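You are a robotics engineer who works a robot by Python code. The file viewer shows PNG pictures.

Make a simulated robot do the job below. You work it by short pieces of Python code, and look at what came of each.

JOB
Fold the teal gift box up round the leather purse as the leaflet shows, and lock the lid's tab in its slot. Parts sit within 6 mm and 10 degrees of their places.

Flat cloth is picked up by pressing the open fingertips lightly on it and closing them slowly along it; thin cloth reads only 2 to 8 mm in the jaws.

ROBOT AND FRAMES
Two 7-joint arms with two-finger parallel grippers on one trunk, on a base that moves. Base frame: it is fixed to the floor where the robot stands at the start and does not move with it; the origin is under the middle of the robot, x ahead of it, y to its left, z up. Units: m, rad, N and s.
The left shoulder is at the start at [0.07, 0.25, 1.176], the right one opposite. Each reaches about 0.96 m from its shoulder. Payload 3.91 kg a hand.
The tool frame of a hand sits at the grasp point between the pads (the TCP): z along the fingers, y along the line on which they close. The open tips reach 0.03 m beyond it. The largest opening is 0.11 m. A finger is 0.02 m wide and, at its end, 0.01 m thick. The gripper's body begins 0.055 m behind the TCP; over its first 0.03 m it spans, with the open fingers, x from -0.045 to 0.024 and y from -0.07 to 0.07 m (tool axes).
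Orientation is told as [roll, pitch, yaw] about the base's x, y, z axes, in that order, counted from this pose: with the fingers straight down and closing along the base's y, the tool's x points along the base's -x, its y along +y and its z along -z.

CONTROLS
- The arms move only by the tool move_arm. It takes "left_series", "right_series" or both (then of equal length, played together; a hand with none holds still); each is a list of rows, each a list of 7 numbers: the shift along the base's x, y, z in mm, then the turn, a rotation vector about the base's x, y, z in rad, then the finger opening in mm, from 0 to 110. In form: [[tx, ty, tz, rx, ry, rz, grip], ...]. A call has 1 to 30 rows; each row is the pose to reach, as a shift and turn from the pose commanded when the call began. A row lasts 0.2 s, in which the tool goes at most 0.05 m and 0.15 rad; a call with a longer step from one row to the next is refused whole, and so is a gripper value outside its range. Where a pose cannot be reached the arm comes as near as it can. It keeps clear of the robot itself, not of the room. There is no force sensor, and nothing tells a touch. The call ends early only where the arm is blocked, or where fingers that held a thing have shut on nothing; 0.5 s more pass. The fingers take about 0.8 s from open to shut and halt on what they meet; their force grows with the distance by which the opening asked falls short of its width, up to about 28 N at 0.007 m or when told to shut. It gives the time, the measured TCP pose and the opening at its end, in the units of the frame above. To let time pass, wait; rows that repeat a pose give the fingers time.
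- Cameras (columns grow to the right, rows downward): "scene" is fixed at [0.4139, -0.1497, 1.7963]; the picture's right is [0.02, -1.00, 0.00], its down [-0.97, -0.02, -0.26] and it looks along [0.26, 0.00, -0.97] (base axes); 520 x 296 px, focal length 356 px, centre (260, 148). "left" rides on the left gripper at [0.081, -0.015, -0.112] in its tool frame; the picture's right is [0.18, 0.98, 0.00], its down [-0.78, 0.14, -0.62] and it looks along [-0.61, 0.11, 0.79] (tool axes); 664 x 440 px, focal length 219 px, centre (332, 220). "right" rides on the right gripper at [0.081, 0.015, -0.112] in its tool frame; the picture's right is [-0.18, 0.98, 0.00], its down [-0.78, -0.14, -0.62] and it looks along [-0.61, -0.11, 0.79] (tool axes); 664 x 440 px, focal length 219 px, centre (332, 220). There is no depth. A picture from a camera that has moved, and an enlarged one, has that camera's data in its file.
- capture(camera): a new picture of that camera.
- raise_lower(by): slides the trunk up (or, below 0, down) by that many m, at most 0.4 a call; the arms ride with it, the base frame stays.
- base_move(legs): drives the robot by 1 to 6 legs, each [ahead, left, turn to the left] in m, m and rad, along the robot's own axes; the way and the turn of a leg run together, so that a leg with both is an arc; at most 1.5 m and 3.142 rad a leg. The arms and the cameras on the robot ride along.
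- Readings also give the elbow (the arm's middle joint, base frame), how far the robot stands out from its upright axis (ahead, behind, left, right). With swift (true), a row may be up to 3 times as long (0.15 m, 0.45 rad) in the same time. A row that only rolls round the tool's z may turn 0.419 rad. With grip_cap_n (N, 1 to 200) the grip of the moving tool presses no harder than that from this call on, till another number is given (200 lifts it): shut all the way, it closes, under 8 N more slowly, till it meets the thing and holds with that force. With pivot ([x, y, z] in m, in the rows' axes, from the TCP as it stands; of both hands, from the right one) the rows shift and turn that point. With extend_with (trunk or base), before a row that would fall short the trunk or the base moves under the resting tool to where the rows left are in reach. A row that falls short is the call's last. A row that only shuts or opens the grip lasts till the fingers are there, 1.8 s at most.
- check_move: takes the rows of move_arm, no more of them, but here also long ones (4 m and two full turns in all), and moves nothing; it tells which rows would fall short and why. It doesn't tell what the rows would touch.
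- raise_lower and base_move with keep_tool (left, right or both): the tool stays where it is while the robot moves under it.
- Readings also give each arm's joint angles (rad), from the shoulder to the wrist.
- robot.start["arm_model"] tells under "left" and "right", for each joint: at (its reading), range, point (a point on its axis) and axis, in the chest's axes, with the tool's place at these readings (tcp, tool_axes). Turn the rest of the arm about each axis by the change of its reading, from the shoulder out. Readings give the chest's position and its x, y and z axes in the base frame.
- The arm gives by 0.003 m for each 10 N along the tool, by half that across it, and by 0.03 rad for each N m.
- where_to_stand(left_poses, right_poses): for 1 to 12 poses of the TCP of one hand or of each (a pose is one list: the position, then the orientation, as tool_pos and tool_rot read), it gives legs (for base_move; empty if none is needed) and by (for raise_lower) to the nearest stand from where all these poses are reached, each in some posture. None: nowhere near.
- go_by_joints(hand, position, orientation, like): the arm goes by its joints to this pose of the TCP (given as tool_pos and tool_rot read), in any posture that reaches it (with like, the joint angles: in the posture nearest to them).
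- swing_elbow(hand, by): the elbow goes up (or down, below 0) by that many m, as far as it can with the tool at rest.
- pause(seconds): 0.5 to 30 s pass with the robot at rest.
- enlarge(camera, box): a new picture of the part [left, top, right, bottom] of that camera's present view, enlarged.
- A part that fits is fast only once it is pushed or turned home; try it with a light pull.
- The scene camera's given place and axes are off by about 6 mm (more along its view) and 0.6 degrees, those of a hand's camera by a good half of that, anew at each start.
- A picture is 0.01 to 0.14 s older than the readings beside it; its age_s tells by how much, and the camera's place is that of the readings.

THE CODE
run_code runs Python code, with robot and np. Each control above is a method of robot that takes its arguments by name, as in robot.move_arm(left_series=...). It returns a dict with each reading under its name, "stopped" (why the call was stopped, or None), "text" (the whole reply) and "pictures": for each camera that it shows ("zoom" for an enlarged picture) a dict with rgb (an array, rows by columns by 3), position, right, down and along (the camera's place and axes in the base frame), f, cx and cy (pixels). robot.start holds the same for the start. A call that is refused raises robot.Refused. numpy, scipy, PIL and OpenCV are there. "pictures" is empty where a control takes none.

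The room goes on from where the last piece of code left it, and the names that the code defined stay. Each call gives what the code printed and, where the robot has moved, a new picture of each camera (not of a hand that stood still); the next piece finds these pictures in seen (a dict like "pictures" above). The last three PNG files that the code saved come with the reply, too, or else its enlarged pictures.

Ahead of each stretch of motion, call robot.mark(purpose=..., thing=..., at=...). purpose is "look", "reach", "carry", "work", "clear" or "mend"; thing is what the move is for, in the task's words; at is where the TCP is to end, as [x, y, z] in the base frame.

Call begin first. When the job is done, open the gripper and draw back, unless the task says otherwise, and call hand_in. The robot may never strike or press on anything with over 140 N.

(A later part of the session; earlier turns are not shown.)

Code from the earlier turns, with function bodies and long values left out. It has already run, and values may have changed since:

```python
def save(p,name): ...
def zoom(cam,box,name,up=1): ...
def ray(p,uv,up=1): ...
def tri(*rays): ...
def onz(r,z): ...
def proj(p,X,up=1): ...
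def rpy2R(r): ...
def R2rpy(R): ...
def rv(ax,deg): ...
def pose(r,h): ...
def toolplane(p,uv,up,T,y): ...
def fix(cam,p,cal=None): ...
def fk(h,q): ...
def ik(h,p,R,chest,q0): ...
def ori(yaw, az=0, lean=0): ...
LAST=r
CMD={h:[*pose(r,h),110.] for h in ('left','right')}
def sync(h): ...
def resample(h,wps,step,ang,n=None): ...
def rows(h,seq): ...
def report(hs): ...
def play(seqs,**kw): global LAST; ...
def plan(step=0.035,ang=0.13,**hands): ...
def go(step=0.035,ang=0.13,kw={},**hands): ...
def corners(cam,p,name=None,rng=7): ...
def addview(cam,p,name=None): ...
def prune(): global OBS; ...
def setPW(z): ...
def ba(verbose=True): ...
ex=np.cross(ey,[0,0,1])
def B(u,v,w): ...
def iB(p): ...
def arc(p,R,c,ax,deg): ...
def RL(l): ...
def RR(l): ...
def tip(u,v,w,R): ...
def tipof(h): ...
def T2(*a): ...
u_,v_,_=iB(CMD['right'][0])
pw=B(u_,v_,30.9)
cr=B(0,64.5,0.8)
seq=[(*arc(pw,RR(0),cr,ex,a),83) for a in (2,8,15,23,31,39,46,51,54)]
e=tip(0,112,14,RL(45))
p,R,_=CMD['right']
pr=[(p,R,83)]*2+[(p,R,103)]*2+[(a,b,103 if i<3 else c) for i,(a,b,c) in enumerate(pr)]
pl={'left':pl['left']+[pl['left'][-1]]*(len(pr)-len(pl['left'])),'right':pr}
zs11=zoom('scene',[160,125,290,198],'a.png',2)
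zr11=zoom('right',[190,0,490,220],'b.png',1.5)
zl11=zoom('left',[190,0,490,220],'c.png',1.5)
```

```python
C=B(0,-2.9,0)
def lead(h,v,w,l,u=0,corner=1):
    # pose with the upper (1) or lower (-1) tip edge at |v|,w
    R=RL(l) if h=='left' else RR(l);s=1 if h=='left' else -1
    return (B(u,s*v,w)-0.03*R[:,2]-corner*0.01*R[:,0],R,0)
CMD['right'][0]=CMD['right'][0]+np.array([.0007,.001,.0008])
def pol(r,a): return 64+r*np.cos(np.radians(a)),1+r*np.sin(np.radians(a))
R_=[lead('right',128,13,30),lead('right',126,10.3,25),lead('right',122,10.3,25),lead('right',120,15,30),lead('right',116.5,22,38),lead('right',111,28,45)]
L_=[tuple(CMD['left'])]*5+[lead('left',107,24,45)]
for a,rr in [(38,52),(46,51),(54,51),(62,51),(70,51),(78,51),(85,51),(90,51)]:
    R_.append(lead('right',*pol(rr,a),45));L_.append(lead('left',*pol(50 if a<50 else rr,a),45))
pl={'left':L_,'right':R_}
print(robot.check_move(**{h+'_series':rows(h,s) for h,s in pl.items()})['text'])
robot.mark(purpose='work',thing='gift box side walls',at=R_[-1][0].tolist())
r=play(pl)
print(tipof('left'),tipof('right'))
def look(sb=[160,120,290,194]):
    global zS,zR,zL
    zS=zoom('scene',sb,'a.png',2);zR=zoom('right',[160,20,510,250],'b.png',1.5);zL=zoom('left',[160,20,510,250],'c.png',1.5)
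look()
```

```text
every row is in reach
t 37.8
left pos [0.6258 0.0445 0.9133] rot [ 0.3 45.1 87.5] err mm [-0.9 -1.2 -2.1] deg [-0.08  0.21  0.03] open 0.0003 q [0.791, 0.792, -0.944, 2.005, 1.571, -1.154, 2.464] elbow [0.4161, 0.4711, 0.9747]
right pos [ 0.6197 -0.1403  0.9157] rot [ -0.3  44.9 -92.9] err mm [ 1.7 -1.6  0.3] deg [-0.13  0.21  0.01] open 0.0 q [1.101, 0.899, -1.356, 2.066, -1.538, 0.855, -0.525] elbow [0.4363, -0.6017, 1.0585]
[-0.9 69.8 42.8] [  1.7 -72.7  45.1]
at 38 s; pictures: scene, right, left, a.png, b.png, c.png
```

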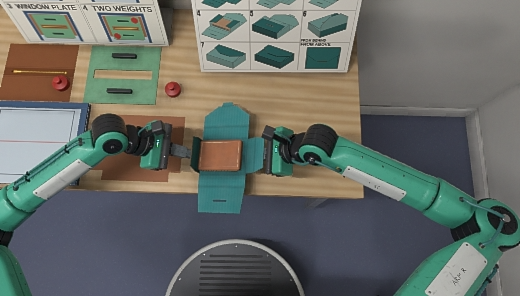

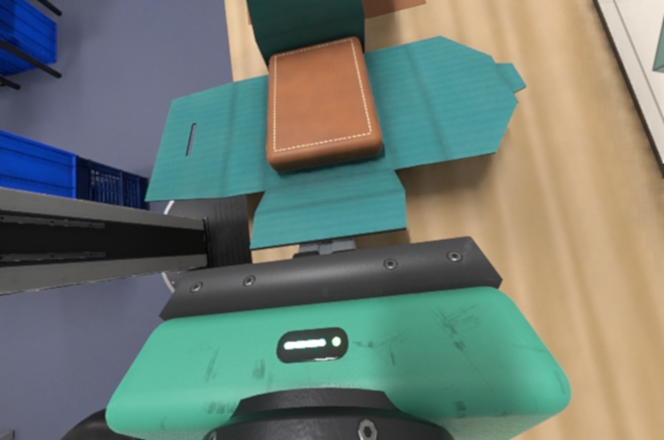

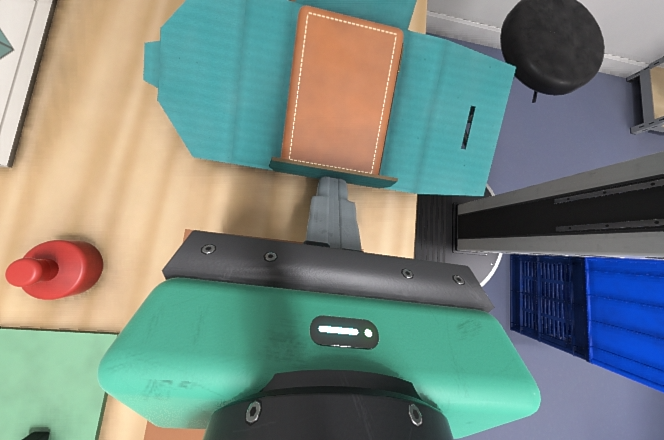

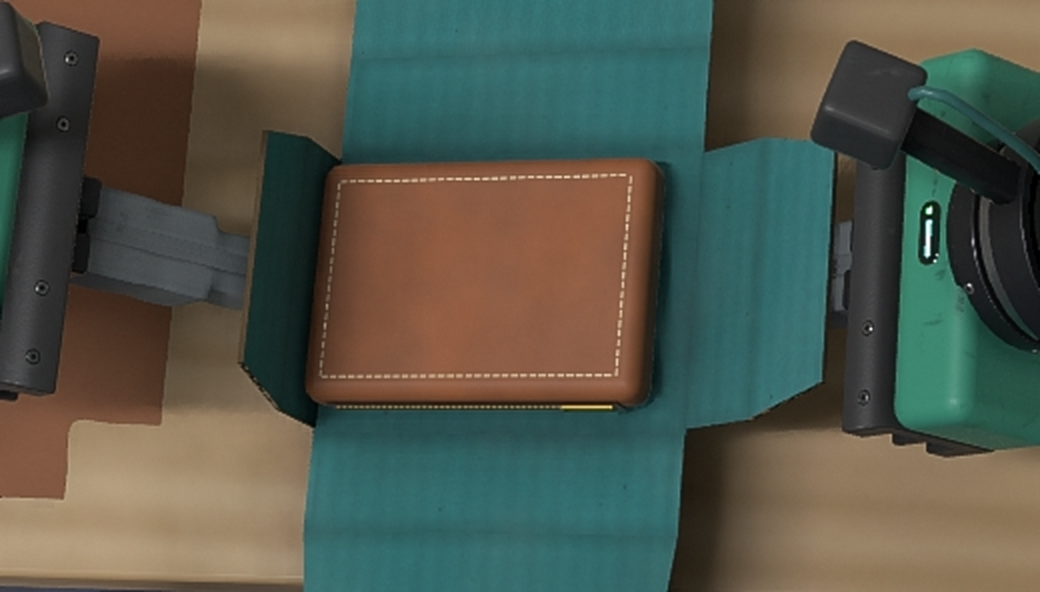

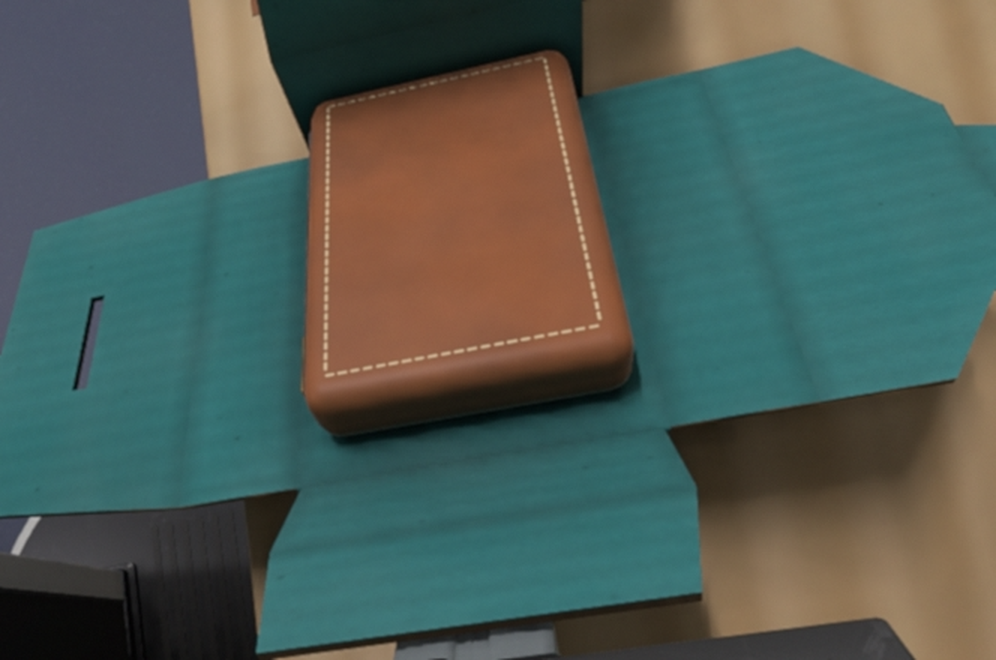

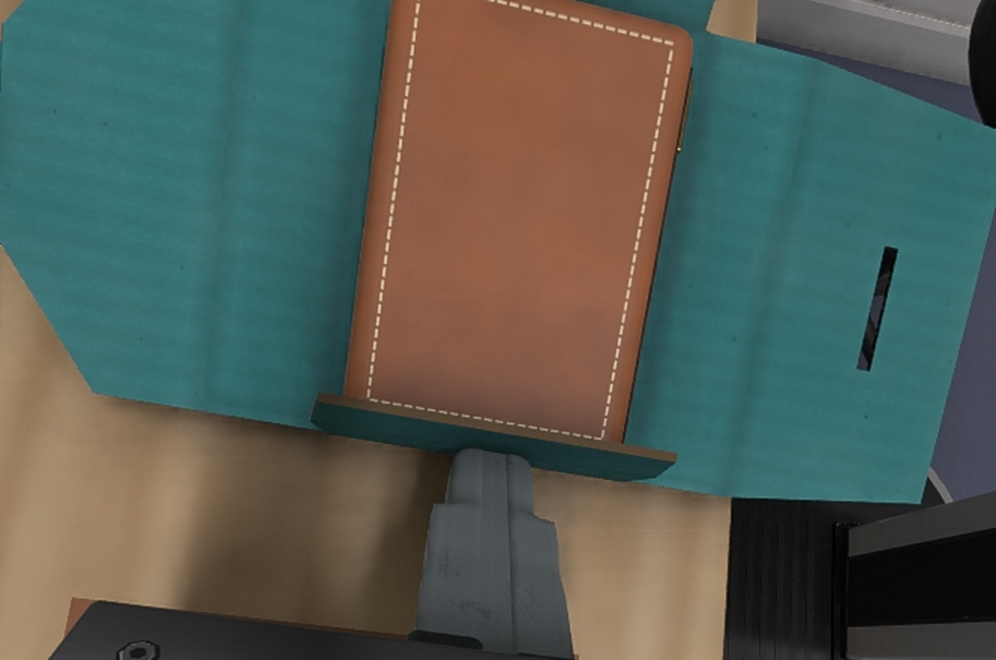

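```python
for n,s_,r_ in [('fRN',(822,383),(257,652)),('fRF',(832,152),(701,593)),('bNR',(686,428),(301,488)),('bFR',(704,152),(667,428)),('wRF',(766,139),(697,487)),('wRN',(751,420),(270,552)),('pRN',(617,376),(325,376)),('pRF',(631,175),(601,324)),('pLN',(319,377),(328,107)),('pLF',(340,182),(545,57))]:
    print(n,T2(('scene',zS,s_,2),('right',zR,r_,1.5)))
for n,s_,r_ in [('fLN',(245,364),(677,455)),('fLF',(267,130),(318,393)),('pLN',(319,377),(603,439)),('pLF',(340,182),(369,399)),('pRN',(617,376),(673,42))]:
    print(n,T2(('scene',zS,s_,2),('left',zL,r_,1.5)))
for n,s_,r_ in [('lidSL',(800,47),(93,392)),('frL',(34,231),(920,503))]:
    print(n,T2(('right',zR,s_,1.5),('left',zL,r_,1.5)))
```

```text
fRN (array([ -35.5, -108.9,   99.7]), [0.3, 0.3])
fRF (array([  48.1, -107.2,   60.6]), [0.6, 0.6])
bNR (array([-43.5, -66.8,  55. ]), [0.4, 0.4])
bFR (array([ 47.9, -66.2,  53.7]), [0.7, 0.7])
wRF (array([ 46.9, -86.6,  76.7]), [0.8, 0.8])
wRN (array([-43.3, -87.1,  75.6]), [1.0, 1.0])
pRN (array([-30.3, -44.7,  67. ]), [0.6, 0.6])
pRF (array([ 34.8, -44.4,  67.8]), [0.6, 0.6])
pLN (array([-30.9,  52.9,  40.1]), [0.8, 0.8])
pLF (array([34.3, 52.5, 40.7]), [0.9, 0.9])
fLN (array([-37.1,  67.1,  84.1]), [0.4, 0.4])
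fLF (array([36.4, 68.2, 87. ]), [0.1, 0.1])
pLN (array([-32.1,  51.3,  45. ]), [0.5, 0.5])
pLF (array([31.8, 51.5, 45.6]), [0.3, 0.3])
pRN (array([-31.3, -45.4,  70.4]), [0.1, 0.1])
lidSL (array([111. ,  54.5,  22.7]), [1.5, 1.5])
frL (array([-141.8,   46.8,   27. ]), [1.2, 1.2])
at 38 s; pictures: none, as the robot has not moved
```

```python
L_=[lead('left',*a,45) for a in [(64,49),(64,42),(64,35),(65,31),(66,29),(78,30),(96,40),(112,56),(112,72),(96,82),(68,78),(42,68),(26,60)]]
R_=[lead('right',*a,45) for a in [(64.5,47),(66,37),(67.5,27),(68.5,20),(69,17.5)]];R_+=[R_[-1]]*(len(L_)-len(R_))
pl={'left':L_,'right':R_}
print(robot.check_move(**{h+'_series':rows(h,s) for h,s in pl.items()})['text'])
robot.mark(purpose='mend',thing='gift box',at=L_[-1][0].tolist())
r=play(pl)
print(tipof('left'),tipof('right'));look()
```

```text
every row is in reach
t 41.0
left pos [0.6255 0.0068 0.9224] rot [ 0.3 45.1 87.5] err mm [ 0.6 -0.9 -1. ] deg [-0.08  0.21  0.03] open 0.0003 q [0.838, 0.712, -0.99, 2.005, 1.513, -1.152, 2.559] elbow [0.4375, 0.4498, 0.9741]
right pos [ 0.6174 -0.1434  0.882 ] rot [ -0.2  44.9 -92.9] err mm [-0.4  0.3  1.1] deg [-0.13  0.13 -0.07] open 0.0 q [1.044, 0.897, -1.377, 2.035, -1.566, 0.813, -0.578] elbow [0.429, -0.5994, 1.0451]
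[ 0.6 32.1 51.9] [ -0.4 -75.9  11.4]
at 41 s; pictures: scene, right, left, a.png, b.png, c.png
```

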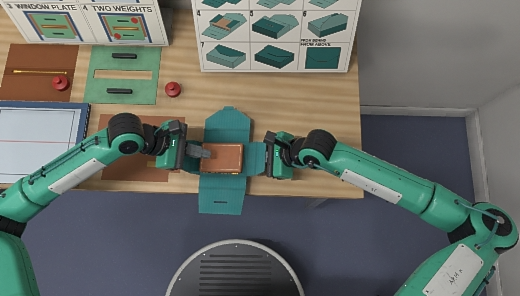

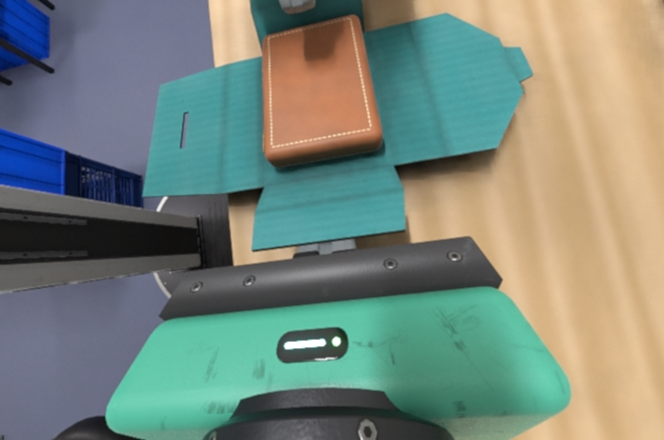

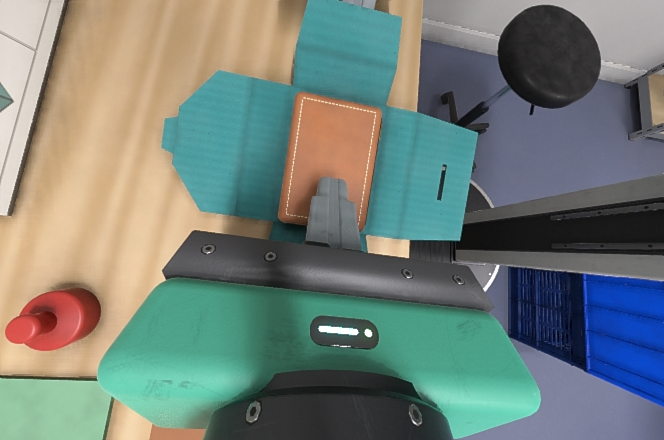

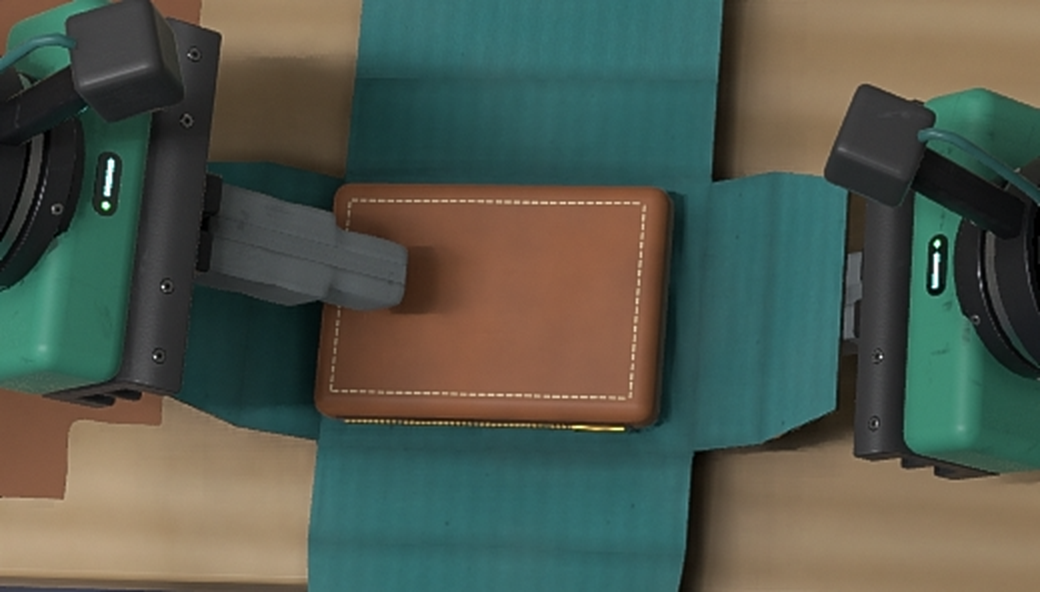

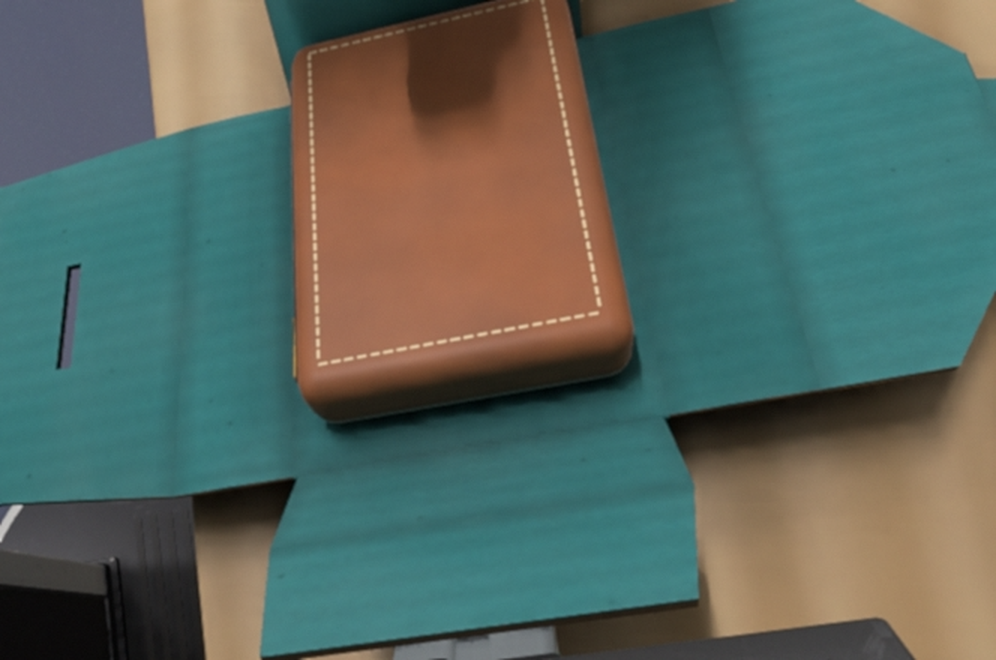

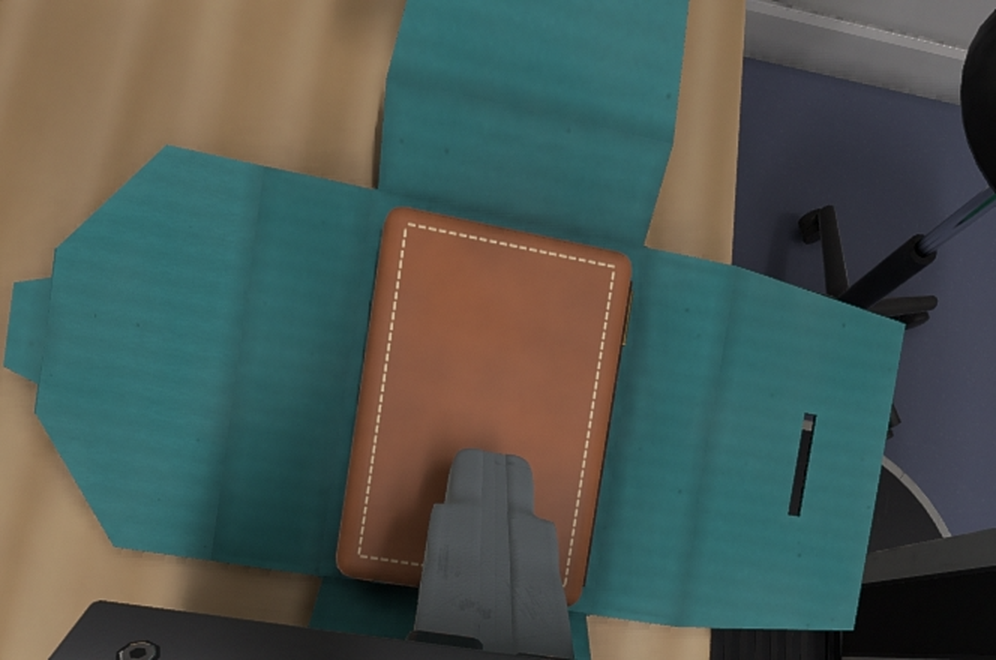

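```python
def M3(n,s=None,r=None,l=None):
    a=[]
    if s: a.append(('scene',zS,s,2))
    if r: a.append(('right',zR,r,1.5))
    if l: a.append(('left',zL,l,1.5))
    x=T2(*a);print(n,*x);return x[0]
M3('bNR',(693,451),(297,477),(645,246));M3('bFR',(712,182),(664,415),(377,189))
M3('pRN',(629,398),(319,364),(615,266));M3('pRF',(645,203),(601,312),(406,223))
M3('pLN',(330,391),(309,53));M3('pLF',(350,201),(543,-1),(359,556))
M3('bNL',(318,440),None,(586,612));M3('lidSR',None,(959,365),(167,146))
```

```text
bNR [-44.9 -68.5  25.3] [0.7, 1.6, 1.1]
bFR [ 44.7 -68.3  26.4] [0.1, 0.6, 0.6]
pRN [-31.4 -48.1  40.2] [1.1, 1.7, 1.2]
pRF [ 32.5 -48.3  40.7] [0.5, 0.7, 0.6]
pLN [-31.6  52.5  19.9] [0.6, 0.6]
pLF [32.4 50.2 22.2] [1.6, 1.4, 1.4]
bNL [-45.7  55.7   6.4] [1.3, 1.3]
lidSR [108.8 -67.8  26. ] [0.2, 0.2]
at 41 s; pictures: none, as the robot has not moved
```

```python
L_=[lead('left',*a,45,corner=-1) for a in [(26,38),(20,30.5),(19,28.5),(17.5,25.5),(15.5,22.5),(14,19.5),(13.5,17.5)]]
R_=[tuple(CMD['right'])]*2+[lead('right',*a,45) for a in [(73,17.3),(80,17.3),(87,17.3),(91,17.5),(92,18)]]
pl={'left':L_,'right':R_}
robot.mark(purpose='mend',thing='gift box',at=L_[-1][0].tolist())
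r=play(pl)
print(tipof('left'),tipof('right'));look()
```

```text
t 42.7
left pos [ 0.6238 -0.018   0.8972] rot [ 0.1 45.4 87.4] err mm [0.2 0.9 2.1] deg [-0.37  0.1   0.03] open 0.0003 q [0.812, 0.654, -1.026, 1.97, 1.447, -1.119, 2.562] elbow [0.4411, 0.4305, 0.9582]
right pos [ 0.6171 -0.168   0.8813] rot [ -0.2  44.9 -92.8] err mm [ 0.4 -1.4 -0.1] deg [-0.13  0.13  0.04] open 0.0 q [1.028, 0.953, -1.36, 2.039, -1.513, 0.819, -0.648] elbow [0.4124, -0.6153, 1.0526]
[ 0.1  7.2 26.8] [   0.4 -100.5   10.7]
at 43 s; pictures: scene, right, left, a.png, b.png, c.png
```

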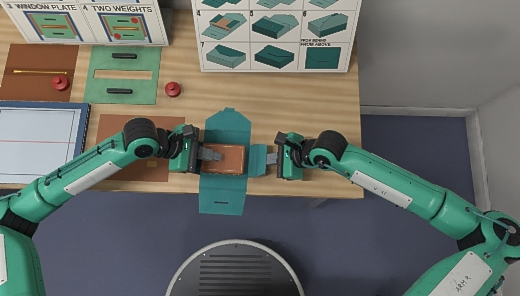

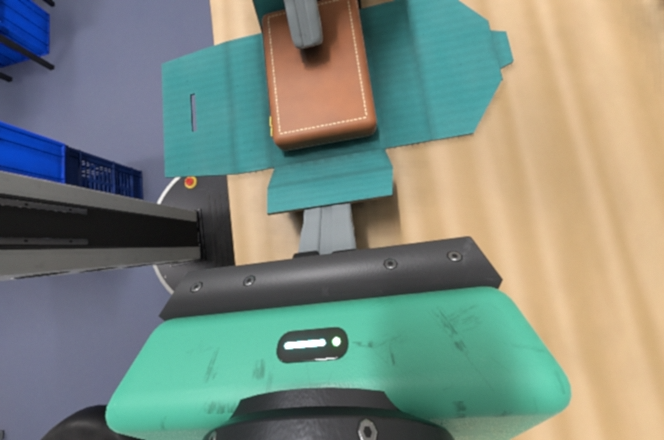

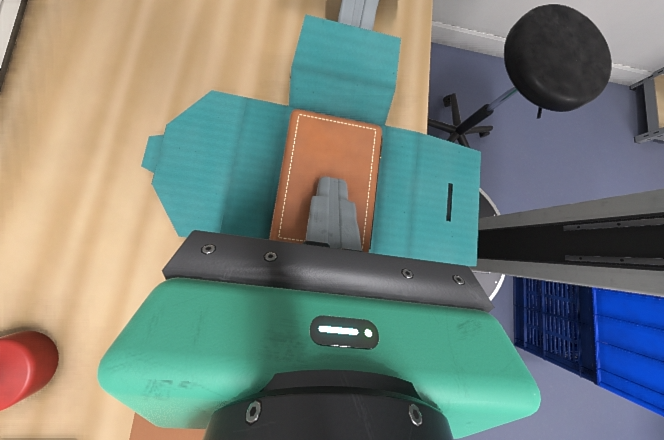

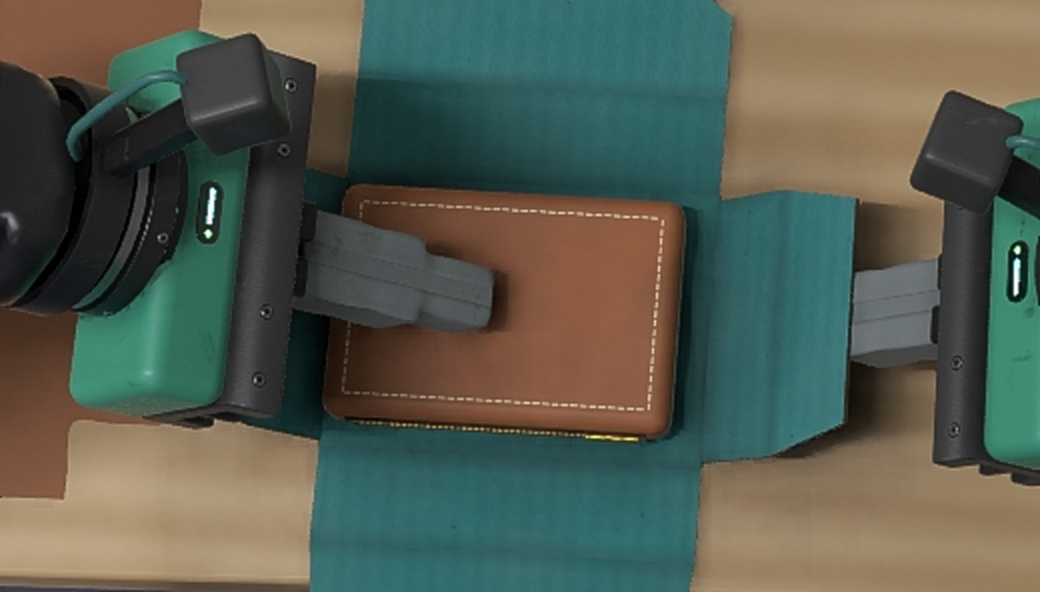

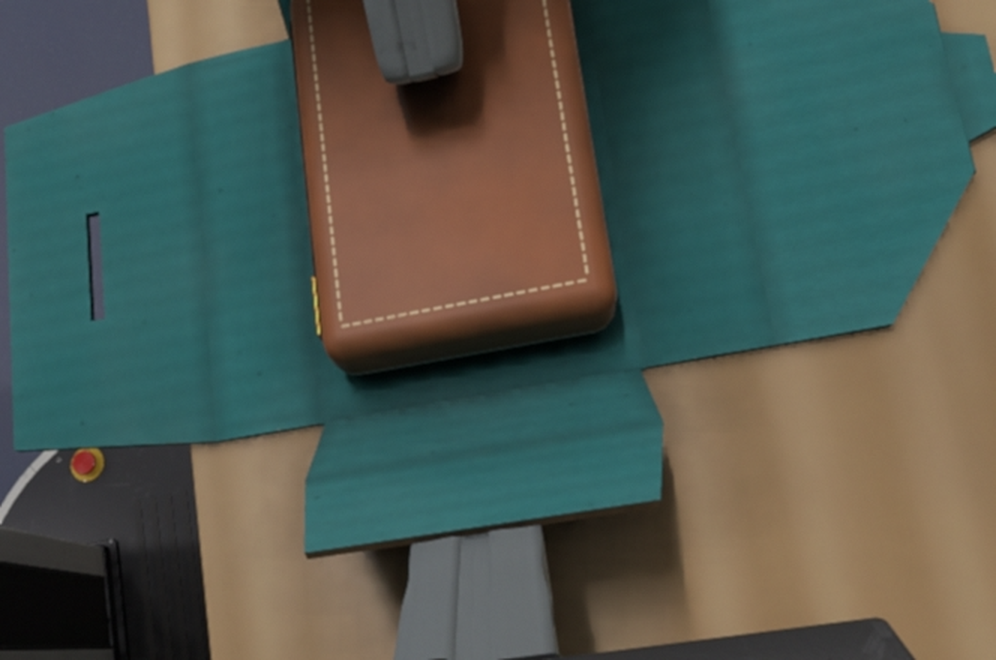

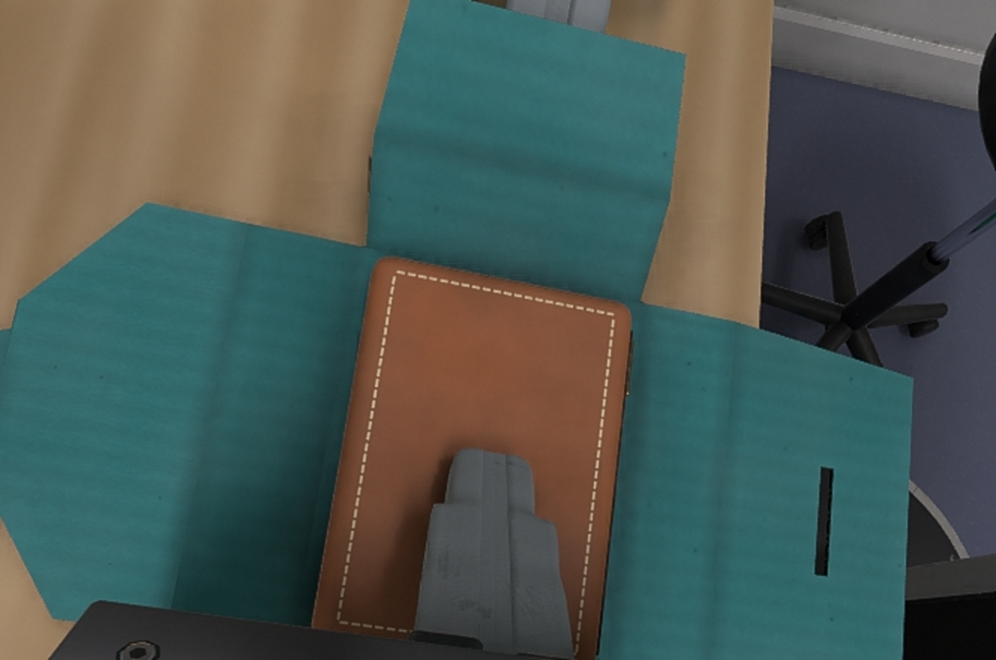

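```python
a=M3('bNR',(701,463),(324,422),(641,303));b=M3('bFR',(721,199),(643,366),(367,247))
M3('pRN',(649,409),(341,325),(614,314));M3('pRF',(664,218),(588,279),(394,271))
M3('pLN',(342,393),None,(574,654));M3('pLF',(362,201),None,(339,624))
M3('lidSR',None,(892,322),(148,204));M3('frR',None,(15,449),(913,379));M3('fRN',(844,424),(306,552),(686,55));M3('wRN',(775,456),(305,483),(670,199))
print([iB(onz(ray(fix('scene',zS),uv,2),C[2]+.0015)) for uv in [(319,439),(348,176),(701,463),(721,199)]])
```

```text
bNR [-45.2 -71.    2.9] [0.8, 0.7, 0.6]
bFR [ 44.9 -71.1   3.7] [0.5, 0.7, 0.8]
pRN [-31.6 -53.7  21.3] [0.9, 0.7, 0.6]
pRF [ 32.8 -53.8  21.1] [0.7, 0.5, 0.4]
pLN [-32.   46.8  20. ] [1.4, 1.4]
pLF [31.  46.4 28.2] [0.4, 0.4]
lidSR [109.5 -71.    3.2] [0.0, 0.0]
frR [-142.8  -63.1    3.6] [1.0, 1.0]
fRN [ -36.8 -116.9   45.3] [0.6, 0.9, 0.6]
wRN [-44.8 -94.7  21.6] [0.4, 0.6, 0.4]
[array([-45.1,  57.4,   1.5]), array([46. , 57. ,  1.5]), array([-45.4, -70.2,   1.5]), array([ 45.7, -70.6,   1.5])]
at 43 s; pictures: none, as the robot has not moved
```

```python
C=B(0,-6.7,0)
def pol(r,a): return 64+r*np.cos(np.radians(a)),1.7+r*np.sin(np.radians(a))
R_=[lead('right',*pol(26.5,a),45) for a in (45,56,68,80,91,100,105,108)]
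robot.mark(purpose='work',thing='gift box right side wall',at=R_[-1][0].tolist())
r=play({'right':R_})
print(tipof('left'),tipof('right'));look()
```

```text
t 44.6
right pos [ 0.6175 -0.1377  0.8913] rot [ -0.2  44.9 -92.8] err mm [-0.6 -0.5  1. ] deg [-0.13  0.13  0.04] open 0.0 q [1.054, 0.883, -1.365, 2.037, -1.569, 0.831, -0.553] elbow [0.4331, -0.5977, 1.0472]
[ 0.1 13.9 26.8] [ -0.6 -63.5  20.7]
at 45 s; pictures: scene, right, a.png, b.png, c.png
```

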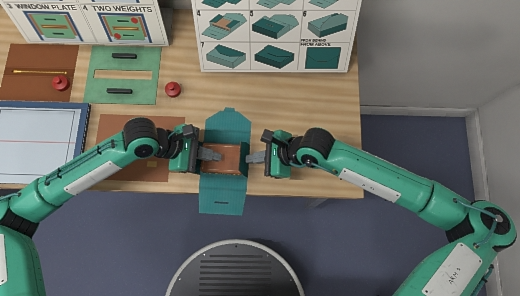

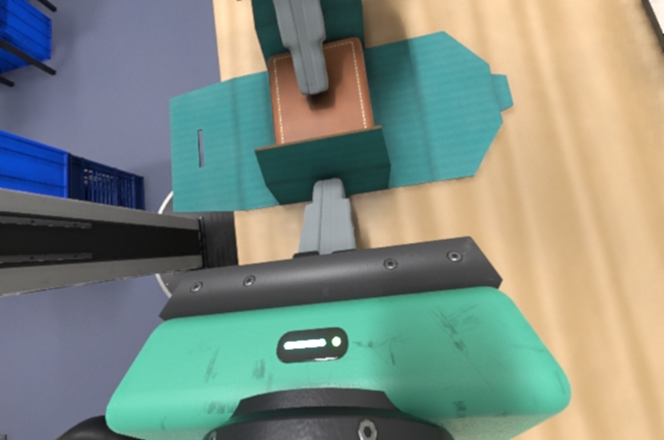

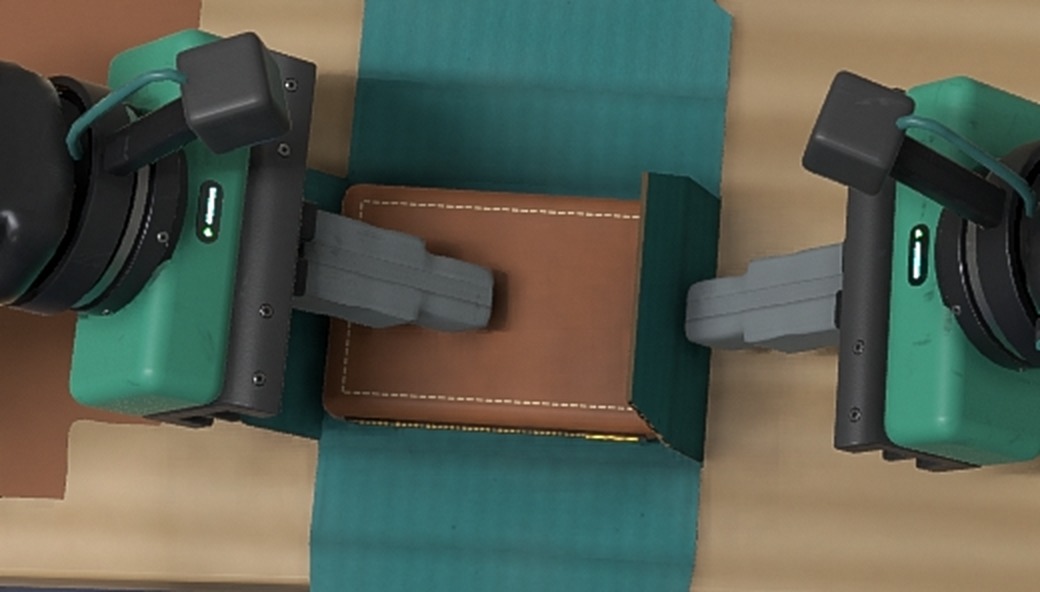

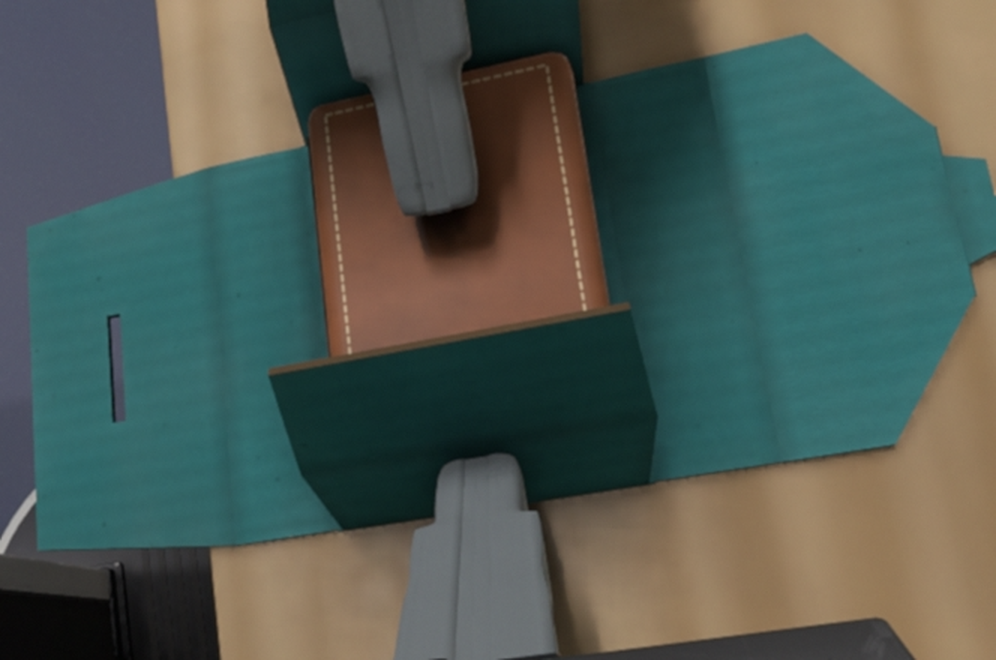

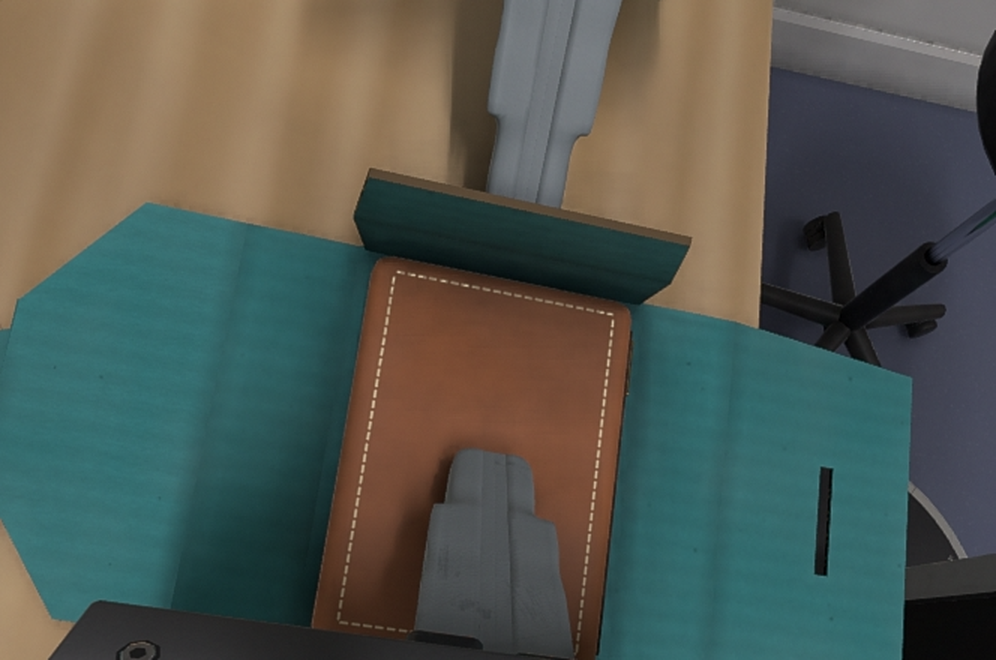

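```python
M3('fRN',(633,401),(270,376),(691,237));M3('fRF',(648,173),(629,310),(370,168));M3('wRN',None,(303,474),(669,283));M3('wRF',None,(656,415),(354,215))
R_=[lead('right',*a,45) for a in [(59,33),(61,43),(58,52),(50,53),(42,53),(36,54)]]+[lead('right',*a,45,corner=-1) for a in [(41,44.5),(36.4,40.6),(34.1,35.8),(33.4,31),(35,28.3),(39.5,27.8),(44.5,27.8),(48,27.6)]]
robot.mark(purpose='work',thing='gift box right side flap',at=R_[-1][0].tolist())
print(robot.check_move(right_series=rows('right',R_))['text'])
r=play({'right':R_})
print(tipof('left'),tipof('right'));look()
```

```text
fRN [-36.4 -44.1  61.5] [0.9, 1.4, 1.0]
fRF [ 36.8 -43.9  62.2] [1.1, 1.1, 0.8]
wRN [-43.8 -54.9  29.7] [1.0, 1.0]
wRF [ 44.6 -55.2  30.8] [0.7, 0.7]
every row is in reach
t 47.8
right pos [ 0.6204 -0.1135  0.9067] rot [  0.2  45.3 -92.6] err mm [1.3 1.8 1.5] deg [ 0.31 -0.14 -0.09] open 0.0 q [1.093, 0.833, -1.372, 2.044, -1.6, 0.84, -0.473] elbow [0.4541, -0.5851, 1.0496]
[ 0.3 13.8 26.9] [  1.3 -39.   36.3]
at 48 s; pictures: scene, right, a.png, b.png, c.png
```

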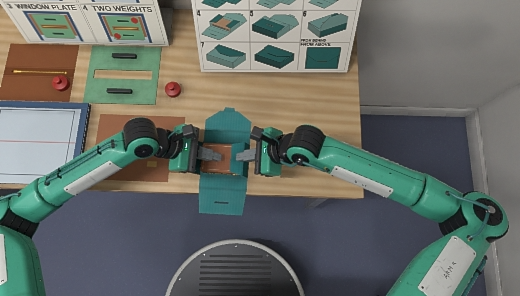

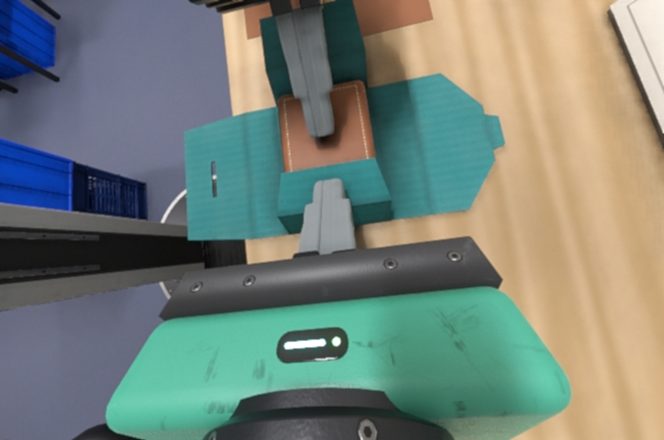

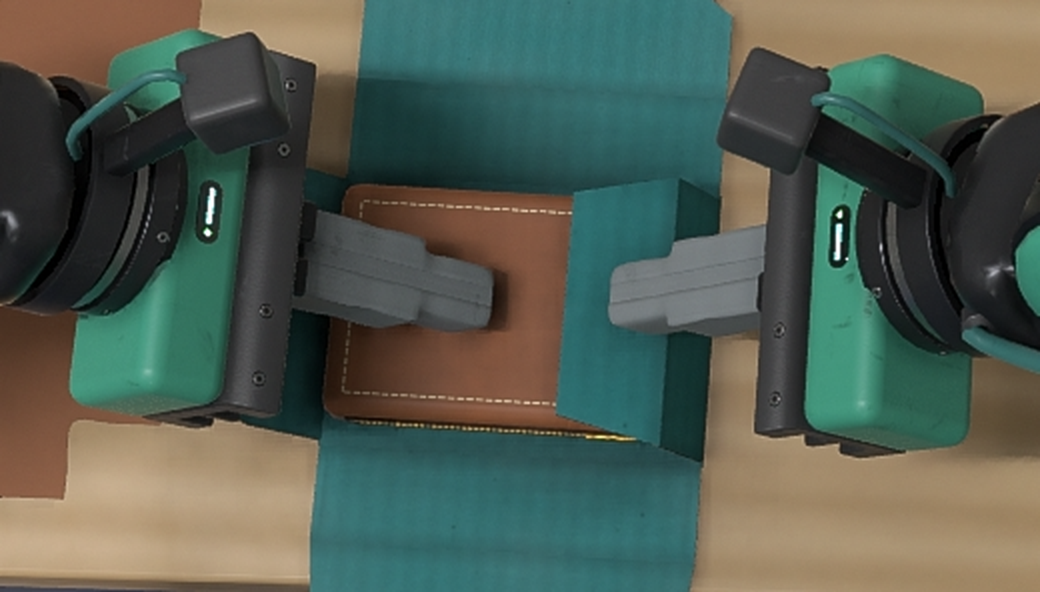

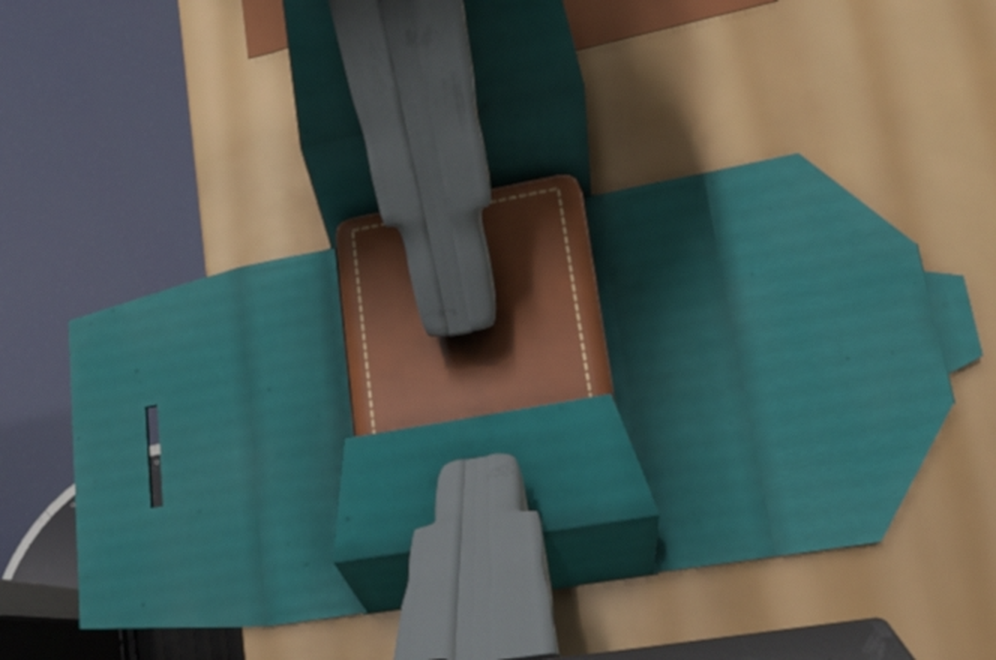

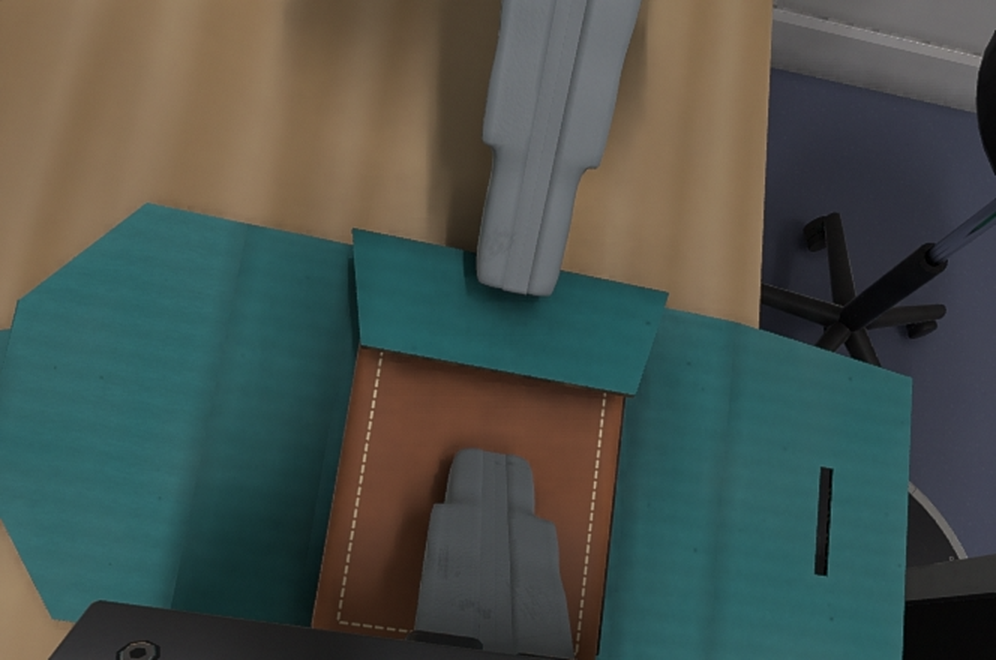

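```python
M3('fRN',(557,415),(344,437),(635,393));M3('fRF',(574,193),(612,394),(360,344));M3('wRN',(659,445),(334,563),(669,292));M3('wRF',(680,178),(658,516),(353,228))
print('pad',iB(pose(LAST,'right')[0]+pose(LAST,'right')[1]@np.array([-.01,0,.03])))
def onu(cam,p,uv,up,u):
    o,d=ray(fix(cam,p),uv,up);return iB(o+d*((B(u,0,0)-o)@ex)/(d@ex))
print(onu('right',zR,(300,149),1.5,-45.2),onu('right',zR,(584,87),1.5,45.2))
```

```text
fRN [-36.4 -17.3  34.6] [1.8, 2.2, 1.0]
fRF [ 36.8 -17.2  35.5] [1.1, 1.8, 0.8]
wRN [-44.1 -50.7  30.7] [1.2, 2.0, 1.1]
wRF [ 44.4 -50.8  31.9] [0.6, 1.5, 1.0]
pad [  1.3 -46.   29.2]
[-45.2  89.9  18. ] [45.2 77.3 30.9]
at 48 s; pictures: none, as the robot has not moved
```

```python
R_=[lead('right',*a,45,corner=-1) for a in [(42,31),(32,31),(25.5,28.5),(25,23.2),(28,22.7),(33,22.7),(38,22.7),(42,22.7)]]
robot.mark(purpose='work',thing='gift box right side flap',at=R_[-1][0].tolist())
c=robot.check_move(right_series=rows('right',R_))['text'];print(c)
if c.startswith('every'):
    r=play({'right':R_})
    print(tipof('left'),tipof('right'));look()
```

```text
every row is in reach
t 49.9
right pos [ 0.6185 -0.1079  0.9038] rot [  0.1  45.4 -92.6] err mm [-0.9  1.4  3.5] deg [ 0.37 -0.1   0.01] open 0.0 q [1.084, 0.82, -1.368, 2.039, -1.613, 0.834, -0.466] elbow [0.4531, -0.5797, 1.0452]
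[ 0.2 13.8 26.9] [ -1.  -33.5  33.4]
at 50 s; pictures: scene, right, a.png, b.png, c.png
```

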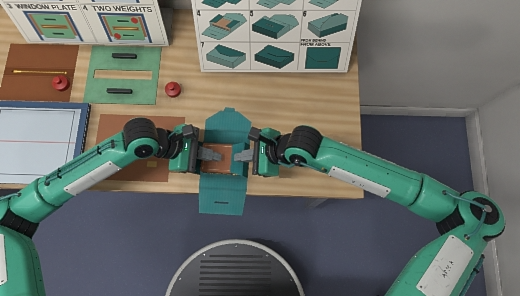

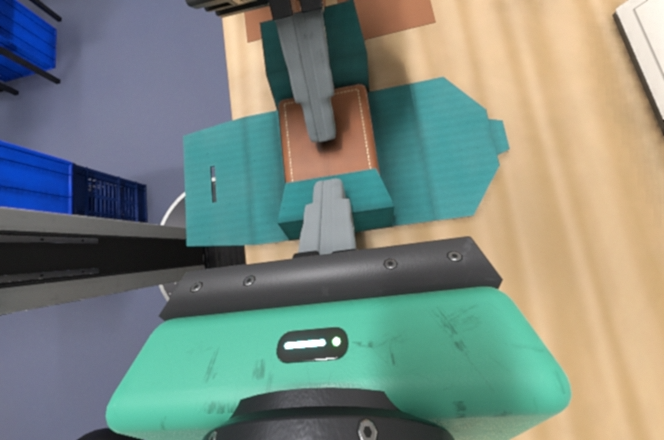

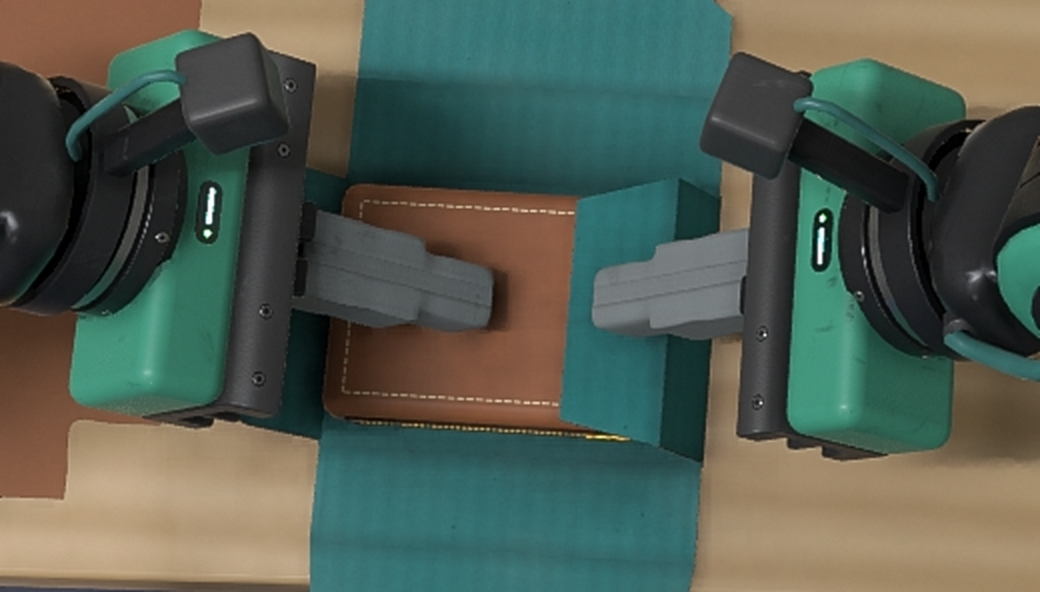

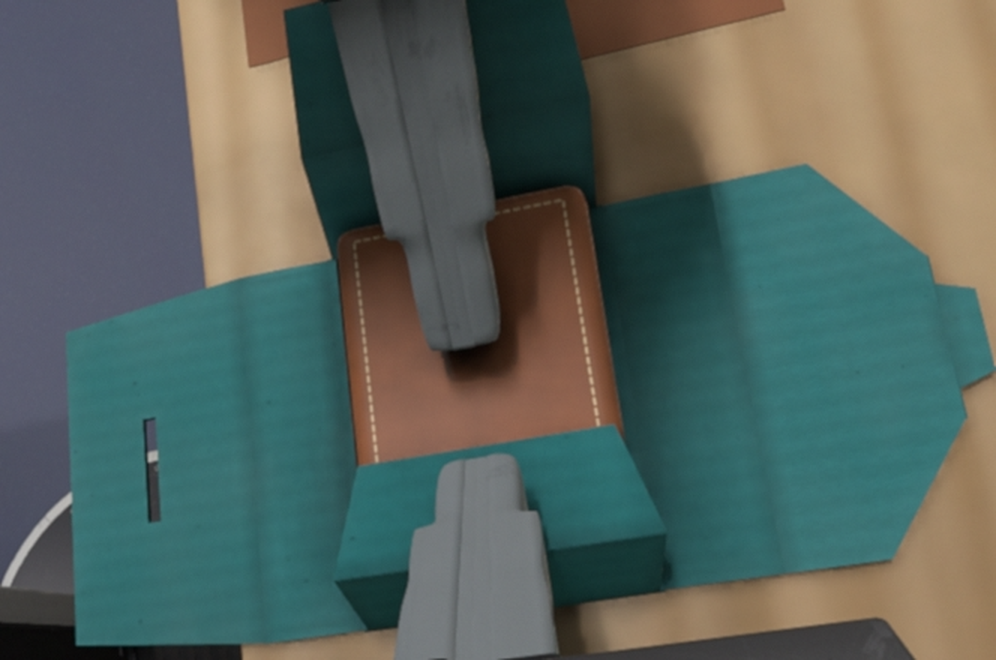

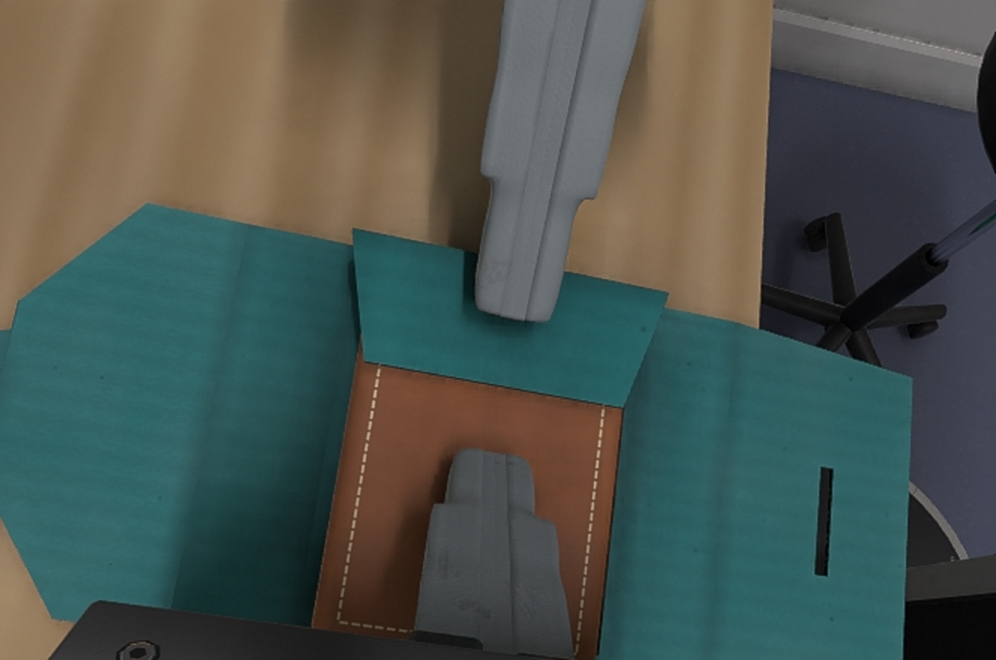

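```python
M3('fRN',(561,418),(357,465),(623,406));M3('fRF',(577,198),(615,424),(364,360))
R_=[lead('right',*a,45,corner=-1) for a in [(42,30),(38,45),(30,58),(26,62)]]
robot.mark(purpose='clear',thing='gift box right side flap',at=R_[-1][0].tolist())
r=play({'right':R_})
print(tipof('left'),tipof('right'));look()
```

```text
fRN [-36.1 -17.7  25.1] [1.4, 2.0, 0.9]
fRF [ 36.8 -17.5  26.4] [0.4, 1.4, 1.1]
t 51.6
right pos [ 0.6197 -0.0937  0.9391] rot [ -0.1  44.9 -92.7] err mm [-0.5 -0.4 -0.5] deg [-0.14  0.05  0.02] open 0.0 q [1.159, 0.789, -1.363, 2.059, -1.6, 0.88, -0.382] elbow [0.4711, -0.5694, 1.061]
[ 0.3 13.8 26.9] [ -0.5 -19.4  68.5]
at 52 s; pictures: scene, right, a.png, b.png, c.png
```

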